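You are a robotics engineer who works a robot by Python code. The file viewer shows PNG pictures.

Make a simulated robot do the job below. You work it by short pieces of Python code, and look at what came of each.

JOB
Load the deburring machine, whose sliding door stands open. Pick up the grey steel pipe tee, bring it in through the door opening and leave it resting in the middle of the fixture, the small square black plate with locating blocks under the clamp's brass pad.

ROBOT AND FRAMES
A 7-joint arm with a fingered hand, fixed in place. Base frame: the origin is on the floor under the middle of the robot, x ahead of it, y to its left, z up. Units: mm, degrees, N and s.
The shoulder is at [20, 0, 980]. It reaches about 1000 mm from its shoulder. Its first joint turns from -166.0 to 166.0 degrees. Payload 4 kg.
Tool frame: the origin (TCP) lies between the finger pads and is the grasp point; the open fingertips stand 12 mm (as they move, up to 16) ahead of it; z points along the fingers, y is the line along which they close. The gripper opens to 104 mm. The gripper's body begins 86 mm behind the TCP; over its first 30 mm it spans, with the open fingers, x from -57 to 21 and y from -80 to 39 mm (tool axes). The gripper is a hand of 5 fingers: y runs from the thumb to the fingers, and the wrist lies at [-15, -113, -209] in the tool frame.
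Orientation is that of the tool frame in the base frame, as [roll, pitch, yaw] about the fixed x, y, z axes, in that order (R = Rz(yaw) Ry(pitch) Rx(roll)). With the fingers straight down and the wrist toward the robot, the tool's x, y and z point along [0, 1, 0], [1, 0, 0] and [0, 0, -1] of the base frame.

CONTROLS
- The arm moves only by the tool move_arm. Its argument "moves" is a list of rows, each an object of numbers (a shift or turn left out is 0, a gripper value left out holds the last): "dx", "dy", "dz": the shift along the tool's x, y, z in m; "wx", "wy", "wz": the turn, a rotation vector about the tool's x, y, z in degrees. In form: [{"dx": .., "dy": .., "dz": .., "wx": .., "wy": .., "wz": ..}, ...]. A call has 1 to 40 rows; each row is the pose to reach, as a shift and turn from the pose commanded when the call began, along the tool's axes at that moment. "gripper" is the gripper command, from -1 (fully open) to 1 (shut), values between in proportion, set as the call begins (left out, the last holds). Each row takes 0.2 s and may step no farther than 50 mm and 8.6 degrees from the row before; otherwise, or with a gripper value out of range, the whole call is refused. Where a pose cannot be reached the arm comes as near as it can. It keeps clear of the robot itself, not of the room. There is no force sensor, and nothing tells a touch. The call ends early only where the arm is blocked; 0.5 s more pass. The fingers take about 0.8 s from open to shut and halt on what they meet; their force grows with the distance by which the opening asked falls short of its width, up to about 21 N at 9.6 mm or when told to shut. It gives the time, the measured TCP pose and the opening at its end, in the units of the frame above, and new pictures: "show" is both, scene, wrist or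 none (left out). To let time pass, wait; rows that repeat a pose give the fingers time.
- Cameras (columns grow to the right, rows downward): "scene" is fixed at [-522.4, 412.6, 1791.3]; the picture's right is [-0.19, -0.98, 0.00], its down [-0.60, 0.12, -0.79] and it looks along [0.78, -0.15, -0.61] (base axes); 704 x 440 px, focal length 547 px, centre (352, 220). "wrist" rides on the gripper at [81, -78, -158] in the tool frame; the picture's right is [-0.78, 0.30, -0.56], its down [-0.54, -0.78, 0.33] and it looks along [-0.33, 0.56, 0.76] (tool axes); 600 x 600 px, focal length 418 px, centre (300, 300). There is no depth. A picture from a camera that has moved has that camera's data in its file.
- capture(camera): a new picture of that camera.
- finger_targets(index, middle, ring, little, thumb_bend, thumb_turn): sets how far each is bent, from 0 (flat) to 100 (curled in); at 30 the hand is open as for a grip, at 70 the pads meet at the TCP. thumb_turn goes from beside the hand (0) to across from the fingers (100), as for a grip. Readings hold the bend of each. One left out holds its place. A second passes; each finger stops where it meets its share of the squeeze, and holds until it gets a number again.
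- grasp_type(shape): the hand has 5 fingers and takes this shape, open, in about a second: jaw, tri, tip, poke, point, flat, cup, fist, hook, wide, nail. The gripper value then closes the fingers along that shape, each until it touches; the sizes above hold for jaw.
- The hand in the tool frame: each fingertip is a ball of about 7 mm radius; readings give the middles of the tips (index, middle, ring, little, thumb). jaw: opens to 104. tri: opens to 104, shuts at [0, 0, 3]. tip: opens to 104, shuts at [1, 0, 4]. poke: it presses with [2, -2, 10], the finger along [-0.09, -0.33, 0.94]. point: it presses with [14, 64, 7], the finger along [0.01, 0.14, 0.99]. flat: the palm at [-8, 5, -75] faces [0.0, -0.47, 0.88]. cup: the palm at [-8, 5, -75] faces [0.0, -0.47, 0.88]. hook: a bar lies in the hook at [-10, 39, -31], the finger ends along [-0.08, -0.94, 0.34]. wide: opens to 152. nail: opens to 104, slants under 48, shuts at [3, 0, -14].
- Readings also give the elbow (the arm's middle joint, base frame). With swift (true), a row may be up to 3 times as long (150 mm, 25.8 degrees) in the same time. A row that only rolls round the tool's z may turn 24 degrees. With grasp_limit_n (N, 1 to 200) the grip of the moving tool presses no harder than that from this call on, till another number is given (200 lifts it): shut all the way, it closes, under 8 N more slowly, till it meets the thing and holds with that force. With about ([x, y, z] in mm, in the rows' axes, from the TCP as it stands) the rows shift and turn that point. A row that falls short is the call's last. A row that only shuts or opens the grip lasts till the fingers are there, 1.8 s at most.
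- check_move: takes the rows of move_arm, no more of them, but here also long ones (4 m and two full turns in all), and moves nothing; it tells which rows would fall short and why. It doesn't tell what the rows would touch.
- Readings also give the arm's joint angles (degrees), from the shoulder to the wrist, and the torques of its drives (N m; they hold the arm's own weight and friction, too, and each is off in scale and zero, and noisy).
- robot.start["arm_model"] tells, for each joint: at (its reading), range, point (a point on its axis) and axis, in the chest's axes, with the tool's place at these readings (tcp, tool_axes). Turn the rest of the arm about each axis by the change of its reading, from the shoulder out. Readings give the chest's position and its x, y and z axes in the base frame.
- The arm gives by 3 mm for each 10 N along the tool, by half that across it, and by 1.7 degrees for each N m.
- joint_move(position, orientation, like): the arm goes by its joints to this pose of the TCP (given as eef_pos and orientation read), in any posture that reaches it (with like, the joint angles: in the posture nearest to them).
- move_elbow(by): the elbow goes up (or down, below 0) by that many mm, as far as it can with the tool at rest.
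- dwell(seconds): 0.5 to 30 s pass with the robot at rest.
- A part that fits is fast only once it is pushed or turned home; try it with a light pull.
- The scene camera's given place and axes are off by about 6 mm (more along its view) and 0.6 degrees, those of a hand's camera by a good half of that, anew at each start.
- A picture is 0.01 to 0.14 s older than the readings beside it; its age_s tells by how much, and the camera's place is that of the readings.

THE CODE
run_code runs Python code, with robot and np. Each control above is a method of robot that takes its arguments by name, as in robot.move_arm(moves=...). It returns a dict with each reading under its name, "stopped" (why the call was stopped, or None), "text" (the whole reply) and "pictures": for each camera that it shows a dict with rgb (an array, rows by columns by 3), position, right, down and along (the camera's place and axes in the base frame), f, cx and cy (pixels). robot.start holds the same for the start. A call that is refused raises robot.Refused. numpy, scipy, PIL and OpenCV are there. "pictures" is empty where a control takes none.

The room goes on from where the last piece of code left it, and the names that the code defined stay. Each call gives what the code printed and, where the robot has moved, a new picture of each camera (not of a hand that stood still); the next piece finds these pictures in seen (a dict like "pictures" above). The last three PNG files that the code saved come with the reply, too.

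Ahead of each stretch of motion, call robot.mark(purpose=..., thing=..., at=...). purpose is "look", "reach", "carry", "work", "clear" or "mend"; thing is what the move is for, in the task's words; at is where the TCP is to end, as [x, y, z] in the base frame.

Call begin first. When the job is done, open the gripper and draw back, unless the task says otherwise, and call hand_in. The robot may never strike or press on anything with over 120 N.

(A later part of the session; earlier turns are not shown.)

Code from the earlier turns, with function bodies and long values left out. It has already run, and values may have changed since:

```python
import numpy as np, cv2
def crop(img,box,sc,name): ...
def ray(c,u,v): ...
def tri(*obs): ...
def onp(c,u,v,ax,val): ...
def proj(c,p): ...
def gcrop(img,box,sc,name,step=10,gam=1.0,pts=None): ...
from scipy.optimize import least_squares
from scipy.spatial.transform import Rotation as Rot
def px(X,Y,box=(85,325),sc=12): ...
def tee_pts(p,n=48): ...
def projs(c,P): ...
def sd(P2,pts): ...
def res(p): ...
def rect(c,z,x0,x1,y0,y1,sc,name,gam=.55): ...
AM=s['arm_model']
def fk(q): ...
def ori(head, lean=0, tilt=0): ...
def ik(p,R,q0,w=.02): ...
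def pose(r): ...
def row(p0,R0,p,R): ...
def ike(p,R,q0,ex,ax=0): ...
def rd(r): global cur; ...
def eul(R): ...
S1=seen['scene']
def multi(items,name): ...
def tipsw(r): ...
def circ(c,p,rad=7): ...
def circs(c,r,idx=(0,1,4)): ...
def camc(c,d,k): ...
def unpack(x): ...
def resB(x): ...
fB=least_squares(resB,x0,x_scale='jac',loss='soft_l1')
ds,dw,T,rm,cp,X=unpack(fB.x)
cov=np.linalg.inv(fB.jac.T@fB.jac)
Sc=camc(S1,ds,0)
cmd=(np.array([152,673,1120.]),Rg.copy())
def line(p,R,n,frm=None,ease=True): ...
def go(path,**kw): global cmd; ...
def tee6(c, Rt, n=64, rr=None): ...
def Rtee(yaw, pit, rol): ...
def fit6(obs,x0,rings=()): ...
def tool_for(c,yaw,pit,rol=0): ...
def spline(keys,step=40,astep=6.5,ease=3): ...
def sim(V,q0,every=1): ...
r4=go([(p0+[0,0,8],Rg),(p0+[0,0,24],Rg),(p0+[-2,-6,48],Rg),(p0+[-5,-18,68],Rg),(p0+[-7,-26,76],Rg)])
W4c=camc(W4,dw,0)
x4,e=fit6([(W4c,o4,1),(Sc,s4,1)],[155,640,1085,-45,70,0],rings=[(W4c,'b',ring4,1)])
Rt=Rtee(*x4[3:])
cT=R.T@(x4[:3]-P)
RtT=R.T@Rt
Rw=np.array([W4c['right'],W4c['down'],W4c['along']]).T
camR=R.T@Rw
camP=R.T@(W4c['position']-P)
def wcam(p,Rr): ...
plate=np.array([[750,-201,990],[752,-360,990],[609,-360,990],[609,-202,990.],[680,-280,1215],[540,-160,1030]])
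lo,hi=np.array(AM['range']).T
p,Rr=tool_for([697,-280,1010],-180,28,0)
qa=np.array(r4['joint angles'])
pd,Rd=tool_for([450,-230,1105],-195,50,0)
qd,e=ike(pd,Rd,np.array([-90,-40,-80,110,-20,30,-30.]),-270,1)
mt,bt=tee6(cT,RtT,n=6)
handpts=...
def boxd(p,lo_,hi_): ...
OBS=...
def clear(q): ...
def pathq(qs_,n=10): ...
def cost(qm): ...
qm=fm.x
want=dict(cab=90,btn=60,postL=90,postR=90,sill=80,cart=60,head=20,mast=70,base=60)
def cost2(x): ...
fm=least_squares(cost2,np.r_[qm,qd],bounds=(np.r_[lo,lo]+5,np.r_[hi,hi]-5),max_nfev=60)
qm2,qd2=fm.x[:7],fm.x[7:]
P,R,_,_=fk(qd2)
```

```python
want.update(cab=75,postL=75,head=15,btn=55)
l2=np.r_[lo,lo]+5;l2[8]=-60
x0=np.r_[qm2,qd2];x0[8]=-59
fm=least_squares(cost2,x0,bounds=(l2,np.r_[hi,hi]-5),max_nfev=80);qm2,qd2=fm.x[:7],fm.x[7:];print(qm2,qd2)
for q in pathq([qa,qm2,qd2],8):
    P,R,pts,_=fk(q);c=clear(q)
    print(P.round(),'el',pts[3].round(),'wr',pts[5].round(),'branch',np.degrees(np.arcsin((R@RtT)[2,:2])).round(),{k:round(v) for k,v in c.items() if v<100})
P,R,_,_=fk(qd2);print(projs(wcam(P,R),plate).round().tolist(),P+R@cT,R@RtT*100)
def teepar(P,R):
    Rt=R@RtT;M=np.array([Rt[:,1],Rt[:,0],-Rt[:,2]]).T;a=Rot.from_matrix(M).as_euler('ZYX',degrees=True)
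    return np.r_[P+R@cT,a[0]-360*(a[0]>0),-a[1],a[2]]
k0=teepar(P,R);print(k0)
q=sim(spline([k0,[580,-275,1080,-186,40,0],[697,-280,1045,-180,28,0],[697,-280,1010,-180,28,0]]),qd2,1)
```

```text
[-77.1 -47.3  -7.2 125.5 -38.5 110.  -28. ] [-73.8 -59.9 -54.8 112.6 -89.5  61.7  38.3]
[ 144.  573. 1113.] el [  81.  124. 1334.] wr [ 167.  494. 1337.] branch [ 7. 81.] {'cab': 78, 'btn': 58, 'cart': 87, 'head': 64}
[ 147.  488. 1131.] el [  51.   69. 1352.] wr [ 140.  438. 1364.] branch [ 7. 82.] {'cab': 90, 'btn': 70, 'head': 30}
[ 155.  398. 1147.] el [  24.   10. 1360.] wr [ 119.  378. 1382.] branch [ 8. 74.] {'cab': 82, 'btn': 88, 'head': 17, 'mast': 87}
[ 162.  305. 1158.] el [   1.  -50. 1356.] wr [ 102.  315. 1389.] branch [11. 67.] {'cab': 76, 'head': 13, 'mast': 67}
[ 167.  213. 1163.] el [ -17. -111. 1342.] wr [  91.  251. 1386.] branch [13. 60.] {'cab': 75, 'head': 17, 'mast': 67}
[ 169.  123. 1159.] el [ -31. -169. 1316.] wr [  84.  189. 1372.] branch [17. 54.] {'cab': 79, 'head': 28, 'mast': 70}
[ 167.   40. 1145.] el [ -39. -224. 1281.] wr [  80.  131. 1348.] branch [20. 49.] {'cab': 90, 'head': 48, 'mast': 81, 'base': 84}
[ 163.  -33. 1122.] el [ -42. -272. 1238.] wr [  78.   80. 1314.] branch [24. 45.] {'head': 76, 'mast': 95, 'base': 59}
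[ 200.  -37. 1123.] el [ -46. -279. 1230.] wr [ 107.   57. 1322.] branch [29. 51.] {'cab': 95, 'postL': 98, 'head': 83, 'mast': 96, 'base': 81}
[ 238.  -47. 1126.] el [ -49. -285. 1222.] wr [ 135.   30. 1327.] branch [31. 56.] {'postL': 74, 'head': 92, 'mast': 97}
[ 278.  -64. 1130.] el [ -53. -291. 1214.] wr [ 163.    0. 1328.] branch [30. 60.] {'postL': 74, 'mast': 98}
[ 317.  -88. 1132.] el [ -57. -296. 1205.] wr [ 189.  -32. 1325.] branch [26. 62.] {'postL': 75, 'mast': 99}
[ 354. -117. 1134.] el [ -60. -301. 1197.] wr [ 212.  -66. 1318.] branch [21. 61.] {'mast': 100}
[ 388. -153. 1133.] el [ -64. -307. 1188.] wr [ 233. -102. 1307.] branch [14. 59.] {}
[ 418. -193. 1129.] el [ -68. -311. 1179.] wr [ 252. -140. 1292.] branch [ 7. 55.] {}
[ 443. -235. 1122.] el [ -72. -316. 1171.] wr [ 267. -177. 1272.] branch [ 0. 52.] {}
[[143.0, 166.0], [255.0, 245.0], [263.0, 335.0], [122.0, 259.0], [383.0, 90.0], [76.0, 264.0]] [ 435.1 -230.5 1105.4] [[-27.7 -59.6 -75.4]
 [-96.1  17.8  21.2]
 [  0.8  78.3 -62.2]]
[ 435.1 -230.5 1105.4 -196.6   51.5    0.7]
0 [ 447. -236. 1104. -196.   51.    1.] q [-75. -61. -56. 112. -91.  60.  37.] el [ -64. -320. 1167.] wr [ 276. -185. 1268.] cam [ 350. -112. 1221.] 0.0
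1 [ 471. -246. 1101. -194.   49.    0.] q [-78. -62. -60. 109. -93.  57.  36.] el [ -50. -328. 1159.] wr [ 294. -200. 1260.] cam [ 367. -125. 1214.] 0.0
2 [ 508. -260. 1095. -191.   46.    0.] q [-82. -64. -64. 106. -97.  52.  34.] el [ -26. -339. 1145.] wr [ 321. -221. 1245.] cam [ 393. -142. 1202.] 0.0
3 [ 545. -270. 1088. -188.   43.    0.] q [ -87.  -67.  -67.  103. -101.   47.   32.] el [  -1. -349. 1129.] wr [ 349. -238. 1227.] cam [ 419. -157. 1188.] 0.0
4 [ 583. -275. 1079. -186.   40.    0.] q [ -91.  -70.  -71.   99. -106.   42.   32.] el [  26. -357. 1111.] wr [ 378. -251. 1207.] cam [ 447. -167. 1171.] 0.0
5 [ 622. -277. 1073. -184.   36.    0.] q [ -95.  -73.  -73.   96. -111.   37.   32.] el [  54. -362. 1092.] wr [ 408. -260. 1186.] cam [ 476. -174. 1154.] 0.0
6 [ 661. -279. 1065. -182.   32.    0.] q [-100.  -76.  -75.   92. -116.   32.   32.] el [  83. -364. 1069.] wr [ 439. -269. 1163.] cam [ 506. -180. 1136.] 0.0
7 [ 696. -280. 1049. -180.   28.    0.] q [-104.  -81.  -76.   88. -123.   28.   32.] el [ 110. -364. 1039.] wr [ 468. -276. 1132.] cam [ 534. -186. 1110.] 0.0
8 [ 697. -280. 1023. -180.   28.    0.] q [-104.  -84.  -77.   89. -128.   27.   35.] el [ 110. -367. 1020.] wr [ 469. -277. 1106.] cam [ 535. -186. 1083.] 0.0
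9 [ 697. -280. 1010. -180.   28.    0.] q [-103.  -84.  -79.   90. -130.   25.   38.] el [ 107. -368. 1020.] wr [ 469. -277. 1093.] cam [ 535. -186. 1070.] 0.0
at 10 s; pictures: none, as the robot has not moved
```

```python
want.update(cab=65,postL=65,head=15,btn=52,mast=62,base=55)
def cost3(x):
    qm,qd_=x[:7],x[7:]
    o=[(qm-(qa+qd_)/2)*.1,(qd_-np.array([-90,-40,-90,105,-50,25,0.]))*.1]
    P,R,_,_=fk(qd_);o.append((P-pd)*[.12,.15,.5]);o.append(np.degrees(Rot.from_matrix(R@Rd.T).as_rotvec())*.8)
    for q in pathq([qa,qm,qd_],8):
        c=clear(q);o.append([max(0,want[k]-v) for k,v in c.items()])
        P,R,_,_=fk(q);el=np.degrees(np.arcsin((R@RtT)[2,1]));ro=np.degrees(np.arcsin((R@RtT)[2,0]))
        o.append([.1*(el-58),.3*ro,.02*(P[2]-1110)])
    return np.concatenate([np.ravel(a) for a in o])
l2=np.r_[lo,lo]+5;l2[8]=-46;h2=np.r_[hi,hi]-5;h2[5]=100
x0=np.r_[qm,qd];x0[8]=-45
fm=least_squares(cost3,x0,bounds=(l2,h2),max_nfev=100);qm2,qd2=fm.x[:7],fm.x[7:];print(qm2,qd2)
for q in pathq([qa,qm2,qd2],8):
    P,R,pts,_=fk(q);c=clear(q)
    print(P.round(),'el',pts[3].round(),'wr',pts[5].round(),'branch',np.degrees(np.arcsin((R@RtT)[2,:2])).round(),{k:round(v) for k,v in c.items() if v<100})
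P,R,_,_=fk(qd2);print(projs(wcam(P,R),plate).round().tolist())
k0=teepar(P,R);print(k0)
q=sim(spline([k0,[580,-275,1080,-186,40,0],[697,-280,1045,-180,28,0],[697,-280,1010,-180,28,0]]),qd2,1)
```

```text
[-69.2 -52.2 -11.5 123.3  23.2  93.2 -55.2] [-62.1 -45.9 -56.4 109.9 -72.2  56.5  33.1]
[ 134.  585. 1131.] el [  82.  119. 1335.] wr [ 177.  487. 1344.] branch [ 7. 75.] {'cab': 68, 'btn': 46, 'head': 62}
[ 122.  514. 1159.] el [  50.   61. 1354.] wr [ 159.  424. 1377.] branch [ 6. 78.] {'cab': 86, 'btn': 49, 'head': 29}
[ 110.  439. 1178.] el [  20.   -1. 1360.] wr [ 143.  357. 1399.] branch [ 4. 80.] {'btn': 62, 'head': 14, 'mast': 85}
[  96.  364. 1187.] el [  -9.  -63. 1354.] wr [ 130.  286. 1410.] branch [ 2. 82.] {'btn': 76, 'head': 8, 'mast': 60}
[  80.  290. 1185.] el [ -34. -125. 1335.] wr [ 119.  215. 1408.] branch [-0. 82.] {'head': 10, 'mast': 60}
[  62.  221. 1173.] el [ -56. -183. 1304.] wr [ 111.  147. 1394.] branch [-4. 80.] {'head': 20, 'mast': 62}
[  40.  158. 1151.] el [ -74. -235. 1263.] wr [ 104.   84. 1368.] branch [-7. 77.] {'head': 41, 'mast': 71}
[  16.  103. 1120.] el [ -87. -281. 1213.] wr [  99.   29. 1331.] branch [-12.  72.] {'head': 70, 'mast': 83, 'base': 54}
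[  81.   97. 1117.] el [ -90. -276. 1217.] wr [ 128.   13. 1335.] branch [-11.  76.] {'head': 80, 'mast': 80, 'base': 54}
[ 146.   79. 1113.] el [ -93. -271. 1221.] wr [ 155.   -7. 1336.] branch [-9. 79.] {'cab': 82, 'head': 89, 'mast': 78, 'base': 53}
[ 209.   49. 1111.] el [ -96. -266. 1225.] wr [ 181.  -29. 1334.] branch [-6. 81.] {'cab': 61, 'postL': 64, 'head': 96, 'mast': 75, 'base': 81}
[ 268.    6. 1109.] el [ -98. -261. 1229.] wr [ 204.  -54. 1331.] branch [-3. 80.] {'cab': 69, 'postL': 62, 'mast': 72}
[ 320.  -47. 1109.] el [-101. -256. 1233.] wr [ 224.  -82. 1325.] branch [-1. 77.] {'postL': 64, 'mast': 69}
[ 362. -109. 1112.] el [-103. -251. 1237.] wr [ 241. -112. 1317.] branch [ 1. 72.] {'mast': 67}
[ 394. -176. 1117.] el [-106. -246. 1241.] wr [ 254. -144. 1307.] branch [ 2. 66.] {'mast': 64}
[ 414. -246. 1125.] el [-108. -241. 1245.] wr [ 263. -177. 1296.] branch [ 2. 59.] {'postR': 96, 'mast': 61}
[[137.0, 97.0], [255.0, 183.0], [259.0, 274.0], [116.0, 195.0], [385.0, 16.0], [66.0, 201.0]]
[ 404.3 -239.7 1109.2 -203.4   58.5    3. ]
0 [ 416. -243. 1108. -202.   57.    3.] q [-64. -46. -58. 109. -73.  54.  33.] el [-102. -246. 1243.] wr [ 270. -182. 1292.] cam [ 344. -114. 1237.] 0.0
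1 [ 441. -250. 1105. -199.   55.    2.] q [-67. -47. -62. 108. -76.  50.  32.] el [ -89. -256. 1239.] wr [ 284. -194. 1281.] cam [ 357. -123. 1230.] 0.0
2 [ 477. -259. 1100. -195.   51.    1.] q [-72. -49. -68. 106. -81.  44.  32.] el [ -68. -272. 1231.] wr [ 306. -211. 1264.] cam [ 378. -136. 1217.] 0.0
3 [ 514. -267. 1093. -191.   47.    1.] q [-77. -51. -73. 104. -86.  38.  33.] el [ -45. -288. 1220.] wr [ 329. -227. 1246.] cam [ 401. -149. 1202.] 0.0
4 [ 551. -272. 1086. -188.   43.    0.] q [-83. -54. -77. 102. -92.  32.  35.] el [ -20. -303. 1206.] wr [ 355. -241. 1225.] cam [ 425. -160. 1186.] 0.0
5 [ 588. -276. 1078. -185.   39.    0.] q [-88. -57. -81.  99. -99.  28.  37.] el [   8. -318. 1188.] wr [ 382. -252. 1204.] cam [ 451. -168. 1169.] 0.0
6 [ 626. -277. 1072. -183.   35.    0.] q [ -93.  -61.  -84.   95. -107.   25.   40.] el [  38. -333. 1163.] wr [ 411. -261. 1183.] cam [ 479. -175. 1152.] 0.0
7 [ 663. -279. 1065. -182.   31.    0.] q [ -98.  -67.  -84.   91. -116.   22.   42.] el [  70. -345. 1131.] wr [ 441. -269. 1161.] cam [ 508. -181. 1134.] 0.0
8 [ 696. -280. 1048. -180.   28.    0.] q [-103.  -73.  -84.   88. -125.   21.   43.] el [  99. -355. 1089.] wr [ 468. -276. 1131.] cam [ 535. -186. 1108.] 0.0
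9 [ 697. -280. 1023. -180.   28.    0.] q [-103.  -78.  -83.   89. -130.   22.   45.] el [ 101. -362. 1062.] wr [ 469. -277. 1105.] cam [ 535. -186. 1083.] 0.0
10 [ 697. -280. 1010. -180.   28.    0.] q [-103.  -80.  -83.   90. -133.   22.   45.] el [ 102. -365. 1048.] wr [ 469. -277. 1093.] cam [ 535. -186. 1070.] 0.0
at 10 s; pictures: none, as the robot has not moved
```

```python
def jm(q):
    global cmd
    P,R,_,_=fk(q)
    r=robot.joint_move(position=[float(a) for a in P],orientation=eul(R),like=[float(a) for a in q]);cmd=(P,R);rd(r);return r
robot.mark(purpose='carry',thing='grey steel pipe tee',at=[690,-275,1030])
r=jm(qm2)
if r['stopped'] is None and np.abs(np.array(r['joint angles'])-qm2).max()<8 and 4<r['opening']<14:
    r5=jm(qd2)
```

```text
{'stopped': None, 'time_s': 14.0, 'eef_pos': [16.8, 102.1, 1120.7], 'orientation': [-178.3, -4.0, -148.3], 'opening': 8.0, 'bend': [70.0, 71.0, 100.0, 100.0, 69.0, 100.0], 'fingertips': [[7.7, 8.0, 3.5], [-8.9, 8.0, 0.5], [-25.1, -4.0, -64.9], [-37.4, -4.1, -71.0], [-2.1, -7.8, 2.4]], 'joint angles': [-68.2, -52.3, -11.3, 123.3, 23.6, 93.3, -55.7], 'joint torques': [0.73, 8.45, -0.06, -10.35, 1.09, -0.45, 0.14], 'elbow': [-91.2, -278.0, 1213.8]}
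{'stopped': None, 'time_s': 16.9, 'eef_pos': [414.4, -245.8, 1124.7], 'orientation': [164.3, 9.9, 70.6], 'opening': 5.8, 'bend': [70.0, 71.0, 100.0, 100.0, 69.0, 100.0], 'fingertips': [[9.8, 9.1, 2.9], [-6.5, 6.6, -0.7], [-25.1, -4.0, -64.9], [-37.4, -4.1, -71.0], [2.8, -7.9, 2.7]], 'joint angles': [-59.8, -43.8, -56.7, 110.2, -70.2, 53.7, 32.1], 'joint torques': [0.95, 11.14, 7.0, -9.8, -1.02, -1.54, 0.16], 'elbow': [-109.4, -228.4, 1254.9]}
at 17 s; pictures: scene, wrist
```

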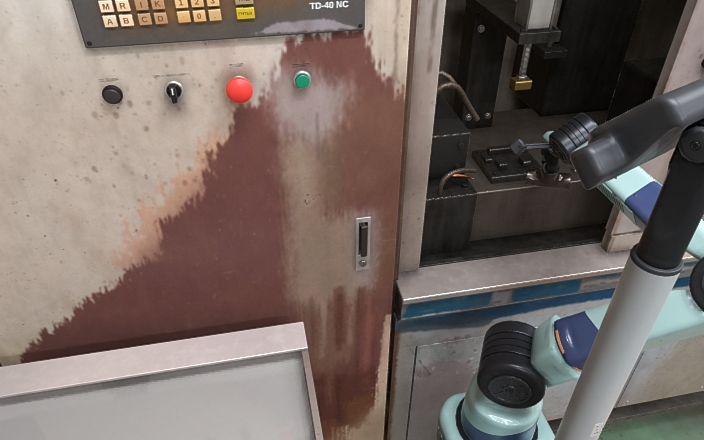

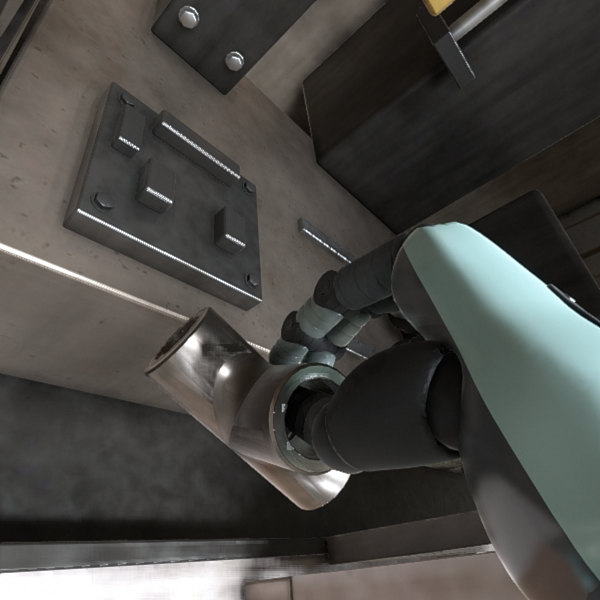

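```python
S5=seen['scene'];W5=seen['wrist'];W5c=camc(W5,dw,0)
gcrop(W5['rgb'],(50,70,280,320),5,'a.png',gam=0.6)
gcrop(W5['rgb'],(135,280,375,520),4,'b.png',gam=0.6)
gcrop(S5['rgb'],(480,100,620,205),8,'c.png',gam=0.55)
```

```text
at 17 s; pictures: a.png, b.png, c.png
```

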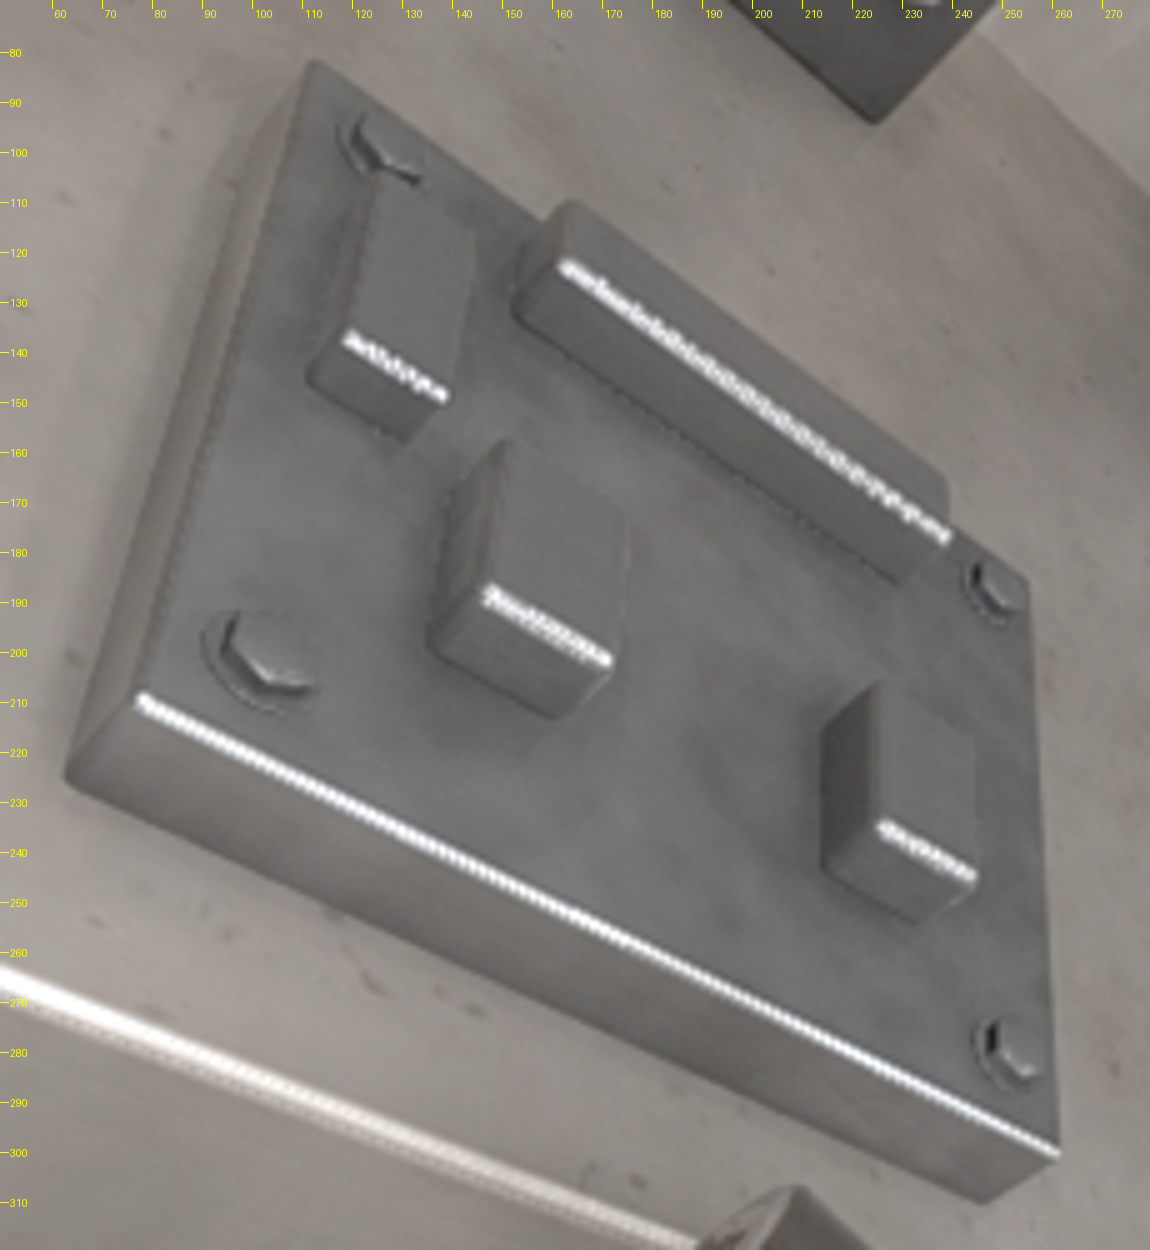

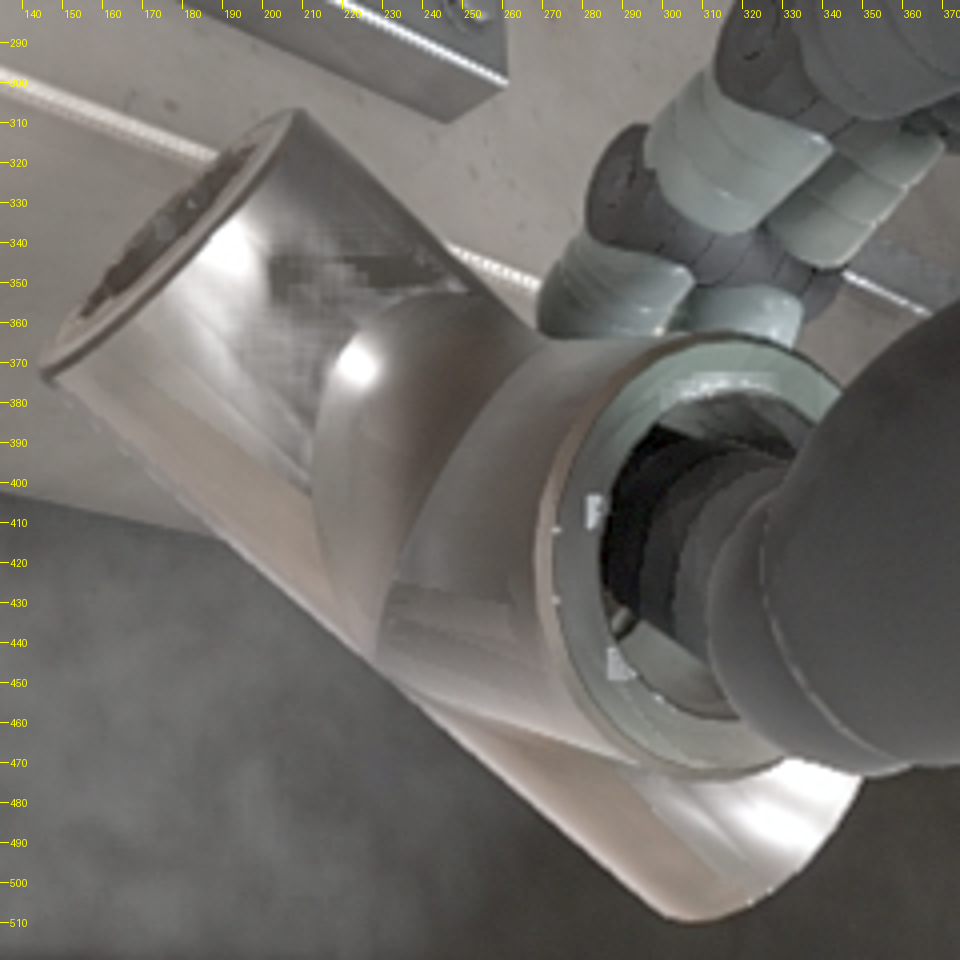

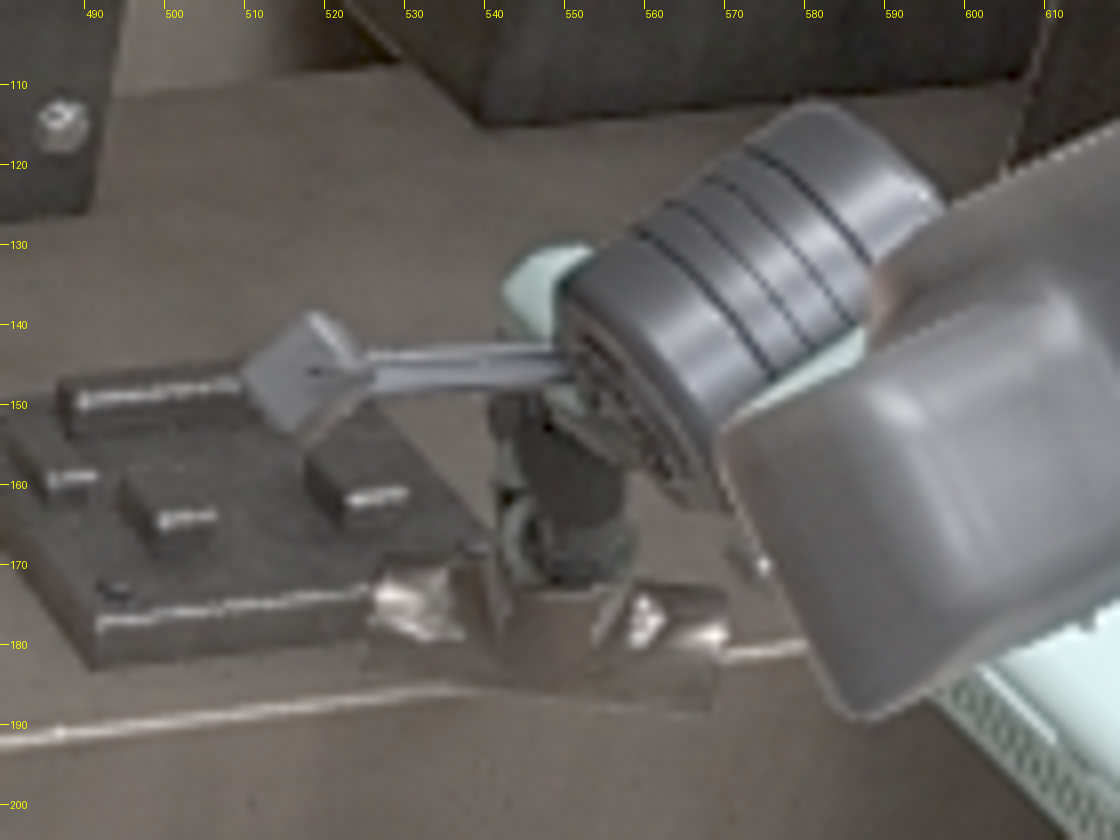

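```python
w=lambda X,Y:px(X,Y,box=(50,70),sc=5)
sp=lambda X,Y:px(X,Y,box=(460,135),sc=14)
F={'p_bl':(sp(172,225),w(311,56)),'p_br':(sp(880,150),w(1029,580)),'p_fr':(sp(1203,508),w(1060,1154)),'p_fl':(sp(452,600),w(137,698)),
'b_l':(sp(420,212),w(560,264)),'b_r':(sp(788,174),w(950,540)),'l_l':(sp(366,352),w(344,336)),'l_r':(sp(449,342),w(448,398)),
'fl_l':(sp(560,420),w(484,593)),'fl_r':(sp(660,411),w(612,662)),'fr_l':(sp(890,386),w(878,824)),'fr_r':(sp(992,372),w(977,879)),
'col':((491,126),(224.5,94.5)),'bigbox':((539.5,115.3),(317.5,163))}
for k,(a,b) in F.items():print(k,tri((Sc,*a),(W5c,*b)))
o5=[px(*p,box=(135,280),sc=4) for p in [(40,372),(65,325),(130,245),(210,165),(270,118),(298,107),(370,172),(450,248),(520,318),(600,340),(100,432),(230,543),(370,665),(520,793),(660,912),(700,923),(750,908),(810,865),(850,810)]]
ring5=[px(*p,box=(135,280),sc=4) for p in [(535,550),(548,470),(590,398),(650,350),(720,331),(790,345),(835,380),(550,650),(590,720),(650,768),(720,780),(775,765)]]
s5=[px(*p,box=(480,100),sc=8) for p in [(378,560),(363,660),(450,683),(600,700),(708,712),(724,650),(724,592),(440,555)]]
P,R=pose(r5)
x5,e=fit6([(W5c,o5,1),(Sc,s5,.5)],teepar(P,R),rings=[(W5c,'b',ring5,1)])
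print(x5,e)
m,br=tee6(x5[:3],Rtee(*x5[3:]))
gcrop(W5['rgb'],(135,280,375,520),4,'a.png',gam=0.6,pts=np.vstack([projs(W5c,m),projs(W5c,br)]))
Rt=Rtee(*x5[3:])
print('tee in tool',R.T@(x5[:3]-P),(R.T@Rt*100),sep='\n')
print('tips in tee (a,b,e)',(tipsw(r5)-x5[:3])@Rt,sep='\n')
print('wrist,cam in tee',(P+R@[-15,-113,-209]-x5[:3])@Rt,(P+R@[81,-78,-158]-x5[:3])@Rt)
```

```text
p_bl (array([ 677.7, -166.4, 1034.1]), [2.1, 2.1])
p_br (array([ 712.8, -338.6, 1013.5]), [2.5, 2.5])
p_fr (array([ 509.3, -293.1, 1060.4]), [0.5, 0.5])
p_fl (array([ 528.5, -163.5, 1042.4]), [3.1, 3.1])
b_l (array([ 653.1, -206. , 1046.1]), [2.7, 2.7])
b_r (array([ 898.8, -424.8,  894.3]), [0.4, 0.4])
l_l (array([ 605. , -176.2, 1046.4]), [3.1, 3.1])
l_r (array([ 599.9, -189.9, 1050.6]), [2.7, 2.7])
fl_l (array([ 560.1, -195.3, 1056.9]), [3.5, 3.5])
fl_r (array([ 554.8, -211.6, 1061.2]), [2.7, 2.7])
fr_l (array([ 515.1, -231.3, 1090.7]), [1.6, 1.6])
fr_r (array([ 518.8, -251.2, 1088.6]), [0.0, 0.0])
col (array([ 852.7, -299.6, 1007.4]), [0.5, 0.5])
bigbox (array([ 862.1, -466. , 1021.2]), [4.4, 4.4])
[ 402.5 -237.9 1106.6 -216.2   62.7    7.1] [-0.7 -1.1 -0.1  0.2 -0.1 -0.4  0.5  0.8  0.4  0.   0.9  0.6  0.8  0.5  0.1 -0.5 -0.5  0.3  0.1  1.3  1.2 -1.3 -1.4 -1.3 -1.   0.9  1.  -0.   0.5 -0.  -0.4 -0.3  0.3 -0.2 -0.2 -0.2  0.2 -0.1 -0.4]
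tee in tool
[  6.6 -18.   12.8]
[[-97.7  -2.2  21.3]
 [-20.6 -18.  -96.2]
 [  5.9 -98.3  17.2]]
tips in tee (a,b,e)
[[ -9.3   4.8 -27.1]
 [  6.9   9.2 -28.7]
 [ 23.4  74.6 -33.5]
 [ 35.1  80.9 -37.1]
 [  1.    8.2 -12.2]]
wrist,cam in tee [ 27.4 235.8  48.7] [-70.5 177.2  44.3]
at 17 s; pictures: a.png
```

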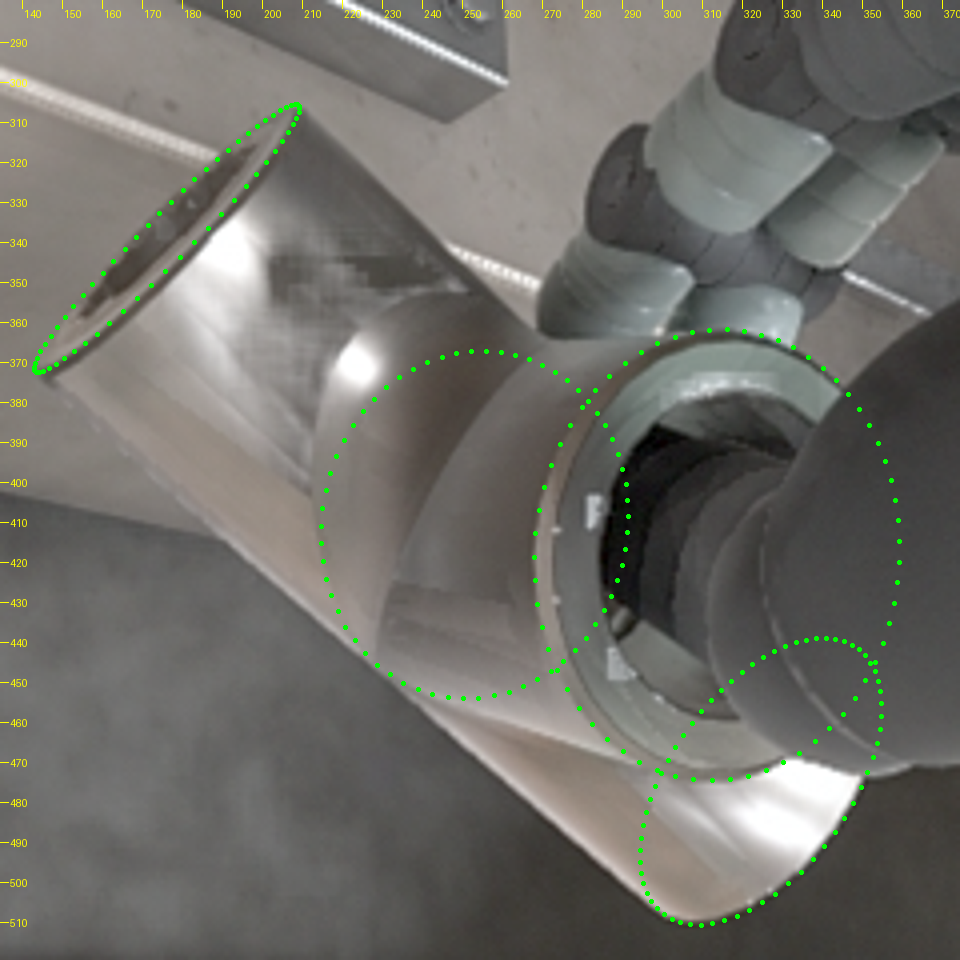

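```python
prior=fB.x[:12].copy();Lp=np.linalg.cholesky(np.linalg.inv(cov[:12,:12]*1.5))
# fixture model: centre x,y, top z, yaw, half x, half y, block h, then local block coordinates
def fixpts(p):
    cx,cy,z,yaw,hx,hy,h,bx,by,lx,ly0,ly1,fx,fy0,fy1,fxb,th=p
    loc={'p_bl':(hx,hy,0),'p_br':(hx,-hy,0),'p_fr':(-hx,-hy,0),'p_fl':(-hx,hy,0),'b_l':(bx,by,h),'b_r':(bx,-by,h),'l_l':(lx,ly1,h),'l_r':(lx,ly0,h),
     'fl_l':(fx,fy1,h),'fl_r':(fx,fy0,h),'fr_l':(fx,-fy0,h),'fr_r':(fx,-fy1,h),
     'b_l0':(bx,by,0),'l_l0':(lx,ly1,0),'fl_l0':(fx,fy1,0),'fl_r0':(fx,fy0,0),'fr_l0':(fx,-fy0,0),'fr_r0':(fx,-fy1,0),'fl_bl':(fxb,fy1,h),'fr_bl':(fxb,-fy0,h),'fr_bl0':(fxb,-fy0,0),'p_fl0':(-hx,hy,-th),'p_fr0':(-hx,-hy,-th)}
    Rz=Rot.from_euler('z',yaw,degrees=True).as_matrix()
    return {k:np.array([cx,cy,z])+Rz@np.array(v) for k,v in loc.items()}
obsS={k:v[0] for k,v in F.items() if k not in('col','bigbox')}
obsS.update(p_fl0=sp(438,684),p_fr0=sp(1187,596),fr_bl=sp(815,312),b_l0=sp(403,274))
obs5={k:v[1] for k,v in F.items() if k not in('col','bigbox')}
obs5.update(b_l0=w(512,312),l_l0=w(306,380),fl_l0=w(427,643),fl_r0=w(556,722),fr_l0=w(821,865),fr_r0=w(915,925),fl_bl=w(503,438),fr_bl=w(877,680),fr_bl0=w(821,735),p_fl0=w(63,776),p_fr0=w(983,1205))
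views=[(W5,obs5)]
def resF(x):
    o=[Lp.T@(x[:12]-prior)];Pp=fixpts(x[12:29]);C=camc(S1,x[:6],0)
    for k,uv in obsS.items():o.append((proj(C,Pp[k])-uv)/.5)
    for i,(Wv,ob) in enumerate(views):
        dj=x[29+6*i:35+6*i];o.append(dj/[.6,.6,.6,.12,.12,.12])
        C=camc(Wv,x[6:12]+dj,0)
        for k,uv in ob.items():o.append((proj(C,Pp[k])-uv)/.8)
    return np.concatenate(o)
fx0=[640,-250,1020,0,70,76,13,45,40,0,52,68,-35,23,45,-5,17]
fF=least_squares(resF,np.r_[prior,fx0,np.zeros(6)],x_scale='jac',loss='soft_l1')
print(fF.x[:12].round(2).tolist());print(fF.x[12:29]);print(fF.fun)
print(np.sqrt(np.diag(np.linalg.inv(fF.jac.T@fF.jac)))[12:29])
```

```text
[-1.02, 2.51, -17.86, -0.08, 0.45, 0.12, -1.13, -0.97, 3.76, -0.35, 0.14, -0.01]
[ 594.4 -238.5 1042.     0.2   67.6   73.8   13.7   39.4   38.2   -5.3   50.9   65.5  -36.4   23.    42.5   -6.8   19.2]
[ 0.1  0.2 -0.2 -0.8  0.7  1.1 -0.4  0.3 -0.5 -1.  -0.  -0.   0.3 -0.3 -0.  -0.5  0.7  0.1  0.4 -0.4 -0.7  0.4 -0.1  0.1  1.1 -0.2 -0.3  0.  -0.2  0.6 -0.3  0.3 -0.   0.1 -0.6  0.5 -0.   0.2 -0.3  0.1  0.6 -1.   0.1
  0.4  0.1 -0.3 -0.1  0.3  0.3 -0.1  1.2 -0.2  1.4  0.8  1.7  0.1  0.5 -0.9  0.1 -1.2 -1.  -0.2  0.7 -1.4  0.3 -0.3 -0.6 -1.2 -0.1  0.8 -0.4 -0.5 -0.7  0.2 -0.6  1.2 -3.1  3.7 -0.7  0.9 -0.5 -0.7 -0.7  0.6  0.3 -0.7
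  0.4  0.6 -0.   0.5  0.2 -1.7  0.2  1.3  0.9 -0.3]
[2.9 2.3 2.8 0.3 0.8 0.6 0.5 0.9 0.5 1.1 0.7 0.9 0.8 0.3 0.5 1.  0.8]
at 17 s; pictures: none, as the robot has not moved
```

```python
P,R=pose(r5);Rt=Rtee(*x5[3:]);cT=R.T@(x5[:3]-P);RtT=R.T@Rt
mt,bt=tee6(cT,RtT,n=12)
handpts=np.vstack([mt,bt,[[24,50,-30],[-58,50,-60],[24,45,-90],[-58,45,-90],[-58,-80,-100],[24,-80,-100],[24,-80,-86],[100,-78,-158],[81,-100,-158],[81,-78,-178],[81,-78,-138]]])
Sc2=camc(S1,fF.x[:6],0)
print('table edge',onp(Sc2,476,192.5,2,1023));e=onp(Sc2,476,192.5,2,1023);fl=onp(Sc2,470,240,0,e[0]);b=onp(Sc2,468.5,249,2,fl[2]);print(fl,b,onp(Sc2,476,192.5,0,b[0]))
for x in(470,500,540):print('hose tips',onp(Sc2,475.5,170,0,x),onp(Sc2,473.5,178,0,x))
print('pad',onp(Sc2,513.5,90,0,577),onp(Sc2,530.5,88.5,0,577))
OBS.update(table=([495,-700,0],[900,0,1023]),plate=([526,-313,0],[663,-164,1042]),hose=([455,-135,0],[560,50,1105]),pad=([570,-265,1250],[615,-212,1500]))
k0=teepar(*cmd);print(k0)
keys=[k0,[500,-238.5,1108,-196,43,2],[570,-238.5,1103,-184,29,0],[612,-238.5,1095,-180,23,0]]
V=spline(keys,step=36,astep=6)
def simc(V,q):
    q=np.array(q,float)
    for v in V:
        p,Rr=tool_for(v[:3],*v[3:]);q,e=ik(p,Rr,q);c=clear(q)
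        print(v.round(),'q',q.round(),'el',fk(q)[2][3].round(),'wr',fk(q)[2][5].round(),round(e,1),{k:round(a) for k,a in c.items() if a<70})
    return q
q=simc(V,r5['joint angles']);q=simc(np.array([[613,-238.5,1060,-180,23,0],[540,-238.5,1052,-180,23,0]]),q)
print(eul(tool_for(V[-1][:3],*V[-1][3:])[1]))
```

```text
table edge [ 495.5 -112.5 1023. ]
[ 495.5 -118.8  868.2] [ 461.6 -101.4  868.2] [ 461.6  -95.1 1048.5]
hose tips [ 470.   -88.2 1108.1] [ 470.   -86.5 1085.9]
hose tips [ 500.  -103.3 1087.5] [ 500.  -101.5 1064.6]
hose tips [ 540.  -123.3 1060. ] [ 540.  -121.5 1036.3]
pad [ 577.  -205.2 1251.2] [ 577.  -248.8 1251.2]
[ 401.9 -237.7 1106.7 -216.4   63.     7.1]
[ 408. -238. 1107. -215.   62.    7.] q [-60. -44. -57. 110. -71.  53.  32.] el [-110. -230. 1254.] wr [ 264. -178. 1293.] 0.0 {'mast': 56, 'hose': 66}
[ 419. -238. 1107. -212.   59.    6.] q [-61. -45. -58. 111. -73.  49.  32.] el [-107. -234. 1251.] wr [ 267. -180. 1287.] 0.0 {'mast': 59, 'hose': 61}
[ 437. -238. 1108. -208.   56.    5.] q [-63. -45. -60. 111. -76.  44.  33.] el [-103. -241. 1247.] wr [ 272. -184. 1276.] 0.0 {'mast': 63, 'hose': 55}
[ 456. -238. 1108. -205.   52.    4.] q [-65. -47. -62. 111. -80.  39.  33.] el [ -98. -249. 1242.] wr [ 277. -190. 1265.] 0.0 {'mast': 68, 'table': 67, 'plate': 65, 'hose': 53}
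[ 475. -238. 1108. -201.   48.    3.] q [-67. -48. -65. 112. -85.  34.  35.] el [ -91. -258. 1236.] wr [ 284. -198. 1252.] 0.0 {'table': 65, 'plate': 56, 'hose': 53}
[ 495. -238. 1108. -197.   44.    2.] q [-69. -49. -68. 111. -90.  28.  37.] el [ -83. -269. 1227.] wr [ 292. -207. 1238.] 0.0 {'table': 66, 'plate': 49, 'hose': 54}
[ 514. -238. 1108. -193.   40.    1.] q [-72. -52. -71. 111. -98.  24.  40.] el [ -72. -285. 1213.] wr [ 301. -218. 1223.] 0.0 {'table': 66, 'plate': 47, 'hose': 54, 'pad': 64}
[ 533. -238. 1107. -190.   36.    1.] q [ -76.  -57.  -72.  110. -106.   21.   43.] el [ -59. -309. 1187.] wr [ 312. -229. 1206.] 0.0 {'table': 65, 'plate': 46, 'hose': 54, 'pad': 54}
[ 554. -238. 1105. -186.   32.    0.] q [ -80.  -63.  -73.  109. -115.   19.   44.] el [ -41. -334. 1150.] wr [ 326. -242. 1187.] 0.0 {'table': 63, 'plate': 44, 'hose': 55, 'pad': 46}
[ 580. -238. 1102. -183.   27.    0.] q [ -84.  -70.  -74.  107. -122.   17.   43.] el [ -15. -356. 1109.] wr [ 347. -254. 1167.] 0.0 {'table': 60, 'plate': 41, 'hose': 50, 'pad': 42}
[ 601. -238. 1097. -181.   24.    0.] q [ -88.  -75.  -74.  104. -127.   16.   42.] el [   8. -367. 1078.] wr [ 366. -262. 1150.] 0.0 {'postR': 62, 'table': 56, 'plate': 37, 'hose': 38, 'pad': 38}
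[ 612. -238. 1095. -180.   23.    0.] q [ -90.  -77.  -74.  103. -129.   15.   42.] el [  19. -371. 1064.] wr [ 376. -266. 1142.] 0.0 {'postR': 57, 'table': 54, 'plate': 35, 'hose': 32, 'pad': 39}
[ 613. -238. 1060. -180.   23.    0.] q [ -91.  -84.  -75.  105. -134.   16.   41.] el [  24. -378. 1022.] wr [ 377. -266. 1107.] 0.0 {'postR': 56, 'table': 19, 'plate': 0, 'hose': 28}
[ 540. -238. 1052. -180.   23.    0.] q [ -79.  -84.  -74.  115. -132.   15.   41.] el [ -53. -371. 1020.] wr [ 304. -266. 1099.] 0.0 {'table': 11, 'plate': 0, 'hose': 57}
[123.63551614003168, 11.80859105303957, 93.70020581381992]
at 17 s; pictures: none, as the robot has not moved
```

```python
q5=np.array(r5['joint angles'])
ph,Rh=tool_for([610,-238.5,1098],-180,23,0)
cands={}
for ey in(-200,-250,-290,-330):
    for seed in([-110,-45,-120,103,-60,-25,-10],[-100,-55,-100,103,-120,20,40]):
        qh,e=ike(ph,Rh,np.array(seed,float),ey,1)
        Q=pathq([q5,qh],10);mins={}
        for q in Q:
            for k,v in clear(q).items():mins[k]=min(mins.get(k,999),v)
        zs=[teepar(*fk(q)[:2]) for q in Q]
        print(ey,qh.round(),round(e,2),fk(qh)[2][3].round(),{k:round(v) for k,v in mins.items() if v<70},'mid',zs[4].round())
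        cands[(ey,seed[5])]=qh
```

```text
-200 [ -94.  -32. -116.  103.  -62.  -32.   16.] 0.0 [  34. -200. 1303.] {'mast': 61, 'table': 26, 'plate': 7, 'hose': 34, 'pad': 37} mid [ 540. -227. 1071. -187.   47.   -7.]
-200 [ -87.  -64.  -83.  103. -164.    7.   89.] 5.92 [   1. -340. 1148.] {'postR': 64, 'mast': 62, 'table': 59, 'plate': 40, 'hose': 38, 'pad': 18} mid [ 525. -300. 1158. -202.   33.   -5.]
-250 [ -89.  -41. -103.  103.  -61.  -23.    5.] 0.0 [  14. -250. 1266.] {'mast': 61, 'table': 43, 'plate': 24, 'hose': 35, 'pad': 37} mid [ 529. -227. 1087. -186.   46.   -5.]
-250 [ -87.  -65.  -82.  103. -164.    8.   88.] 3.83 [   2. -343. 1142.] {'postR': 63, 'mast': 62, 'table': 58, 'plate': 39, 'hose': 37, 'pad': 19} mid [ 524. -300. 1158. -202.   33.   -5.]
-290 [-87. -50. -95. 103. -54. -15.  -9.] 0.0 [   3. -290. 1225.] {'mast': 61, 'table': 52, 'plate': 33, 'hose': 35, 'pad': 35} mid [ 520. -221. 1095. -183.   46.   -5.]
-290 [ -87.  -66.  -82.  103. -164.    8.   87.] 2.22 [   2. -345. 1137.] {'postR': 62, 'mast': 62, 'table': 58, 'plate': 39, 'hose': 36, 'pad': 20} mid [ 524. -300. 1157. -202.   33.   -5.]
-330 [-86. -60. -86. 103. -22.  -9. -51.] 0.0 [  -0. -330. 1167.] {'postR': 64, 'mast': 62, 'table': 57, 'plate': 38, 'hose': 9, 'pad': 28} mid [ 507. -192. 1105. -174.   46.   -5.]
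-330 [ -87.  -66.  -82.  103. -164.    8.   87.] 0.68 [   3. -347. 1133.] {'postR': 61, 'mast': 62, 'table': 57, 'plate': 38, 'hose': 35, 'pad': 21} mid [ 523. -301. 1157. -202.   33.   -5.]
at 17 s; pictures: none, as the robot has not moved
```

```python
path=[tool_for(v[:3],*v[3:]) for v in V]
extra=[tool_for([613,-238.5,1060],-180,23,0),tool_for([540,-238.5,1052],-180,23,0)]
c=robot.check_move(moves=[row(cmd[0],cmd[1],p,R) for p,R in path+extra]);print(c['text'])
if 'every row is in reach' in c['text']:
    robot.mark(purpose='carry',thing='grey steel pipe tee',at=[float(a) for a in extra[0][0]])
    r6=go(path)
```

```text
every row is in reach
fingertips at the last pose, as now bent (base frame): [[546.0, -230.0, 1079.0], [542.0, -245.0, 1082.0], [484.0, -262.0, 1112.0], [480.0, -273.0, 1117.0], [537.0, -239.0, 1066.0]]
{'stopped': None, 'time_s': 19.9, 'eef_pos': [611.6, -240.6, 1118.5], 'orientation': [123.5, 11.7, 93.7], 'opening': 0.0, 'bend': [71.0, 72.0, 100.0, 100.0, 70.0, 100.0], 'fingertips': [[9.8, 3.8, 3.2], [-11.1, 2.8, 2.0], [-24.2, -6.3, -65.1], [-36.1, -6.2, -70.4], [0.1, 3.9, 0.2]], 'joint angles': [-89.4, -75.9, -75.5, 103.0, -131.3, 13.4, 45.6], 'joint torques': [0.06, 19.37, 9.15, -2.49, -0.29, -0.63, 0.05], 'elbow': [19.6, -370.8, 1073.6]}
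at 20 s; pictures: scene, wrist
```

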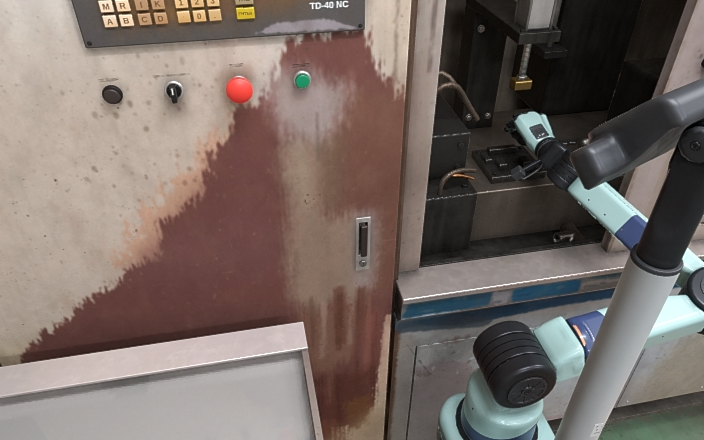

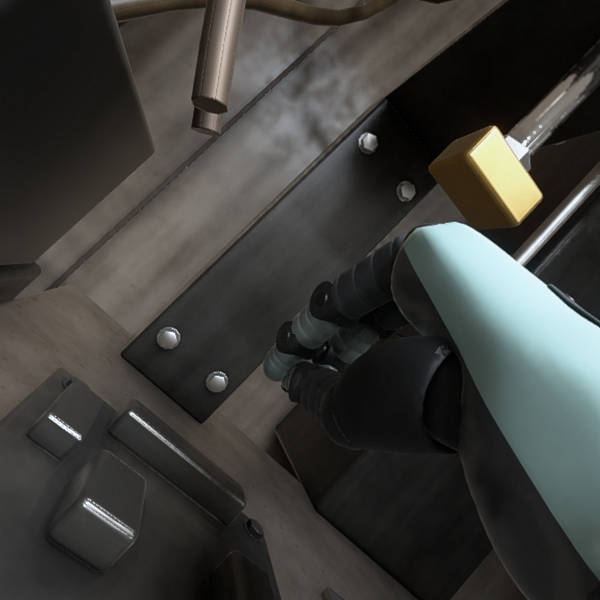

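```python
S6=seen['scene'];W6=seen['wrist']
gcrop(S6['rgb'],(530,210,610,265),15,'a.png',gam=0.5,step=5)
gcrop(S6['rgb'],(410,90,704,310),4,'b.png',gam=0.55,step=20)
gcrop(W6['rgb'],(0,340,300,600),4,'c.png',gam=0.55)
print(onp(Sc2,565,238,2,887))
```

```text
[ 433.2 -355.7  887. ]
at 20 s; pictures: a.png, b.png, c.png
```

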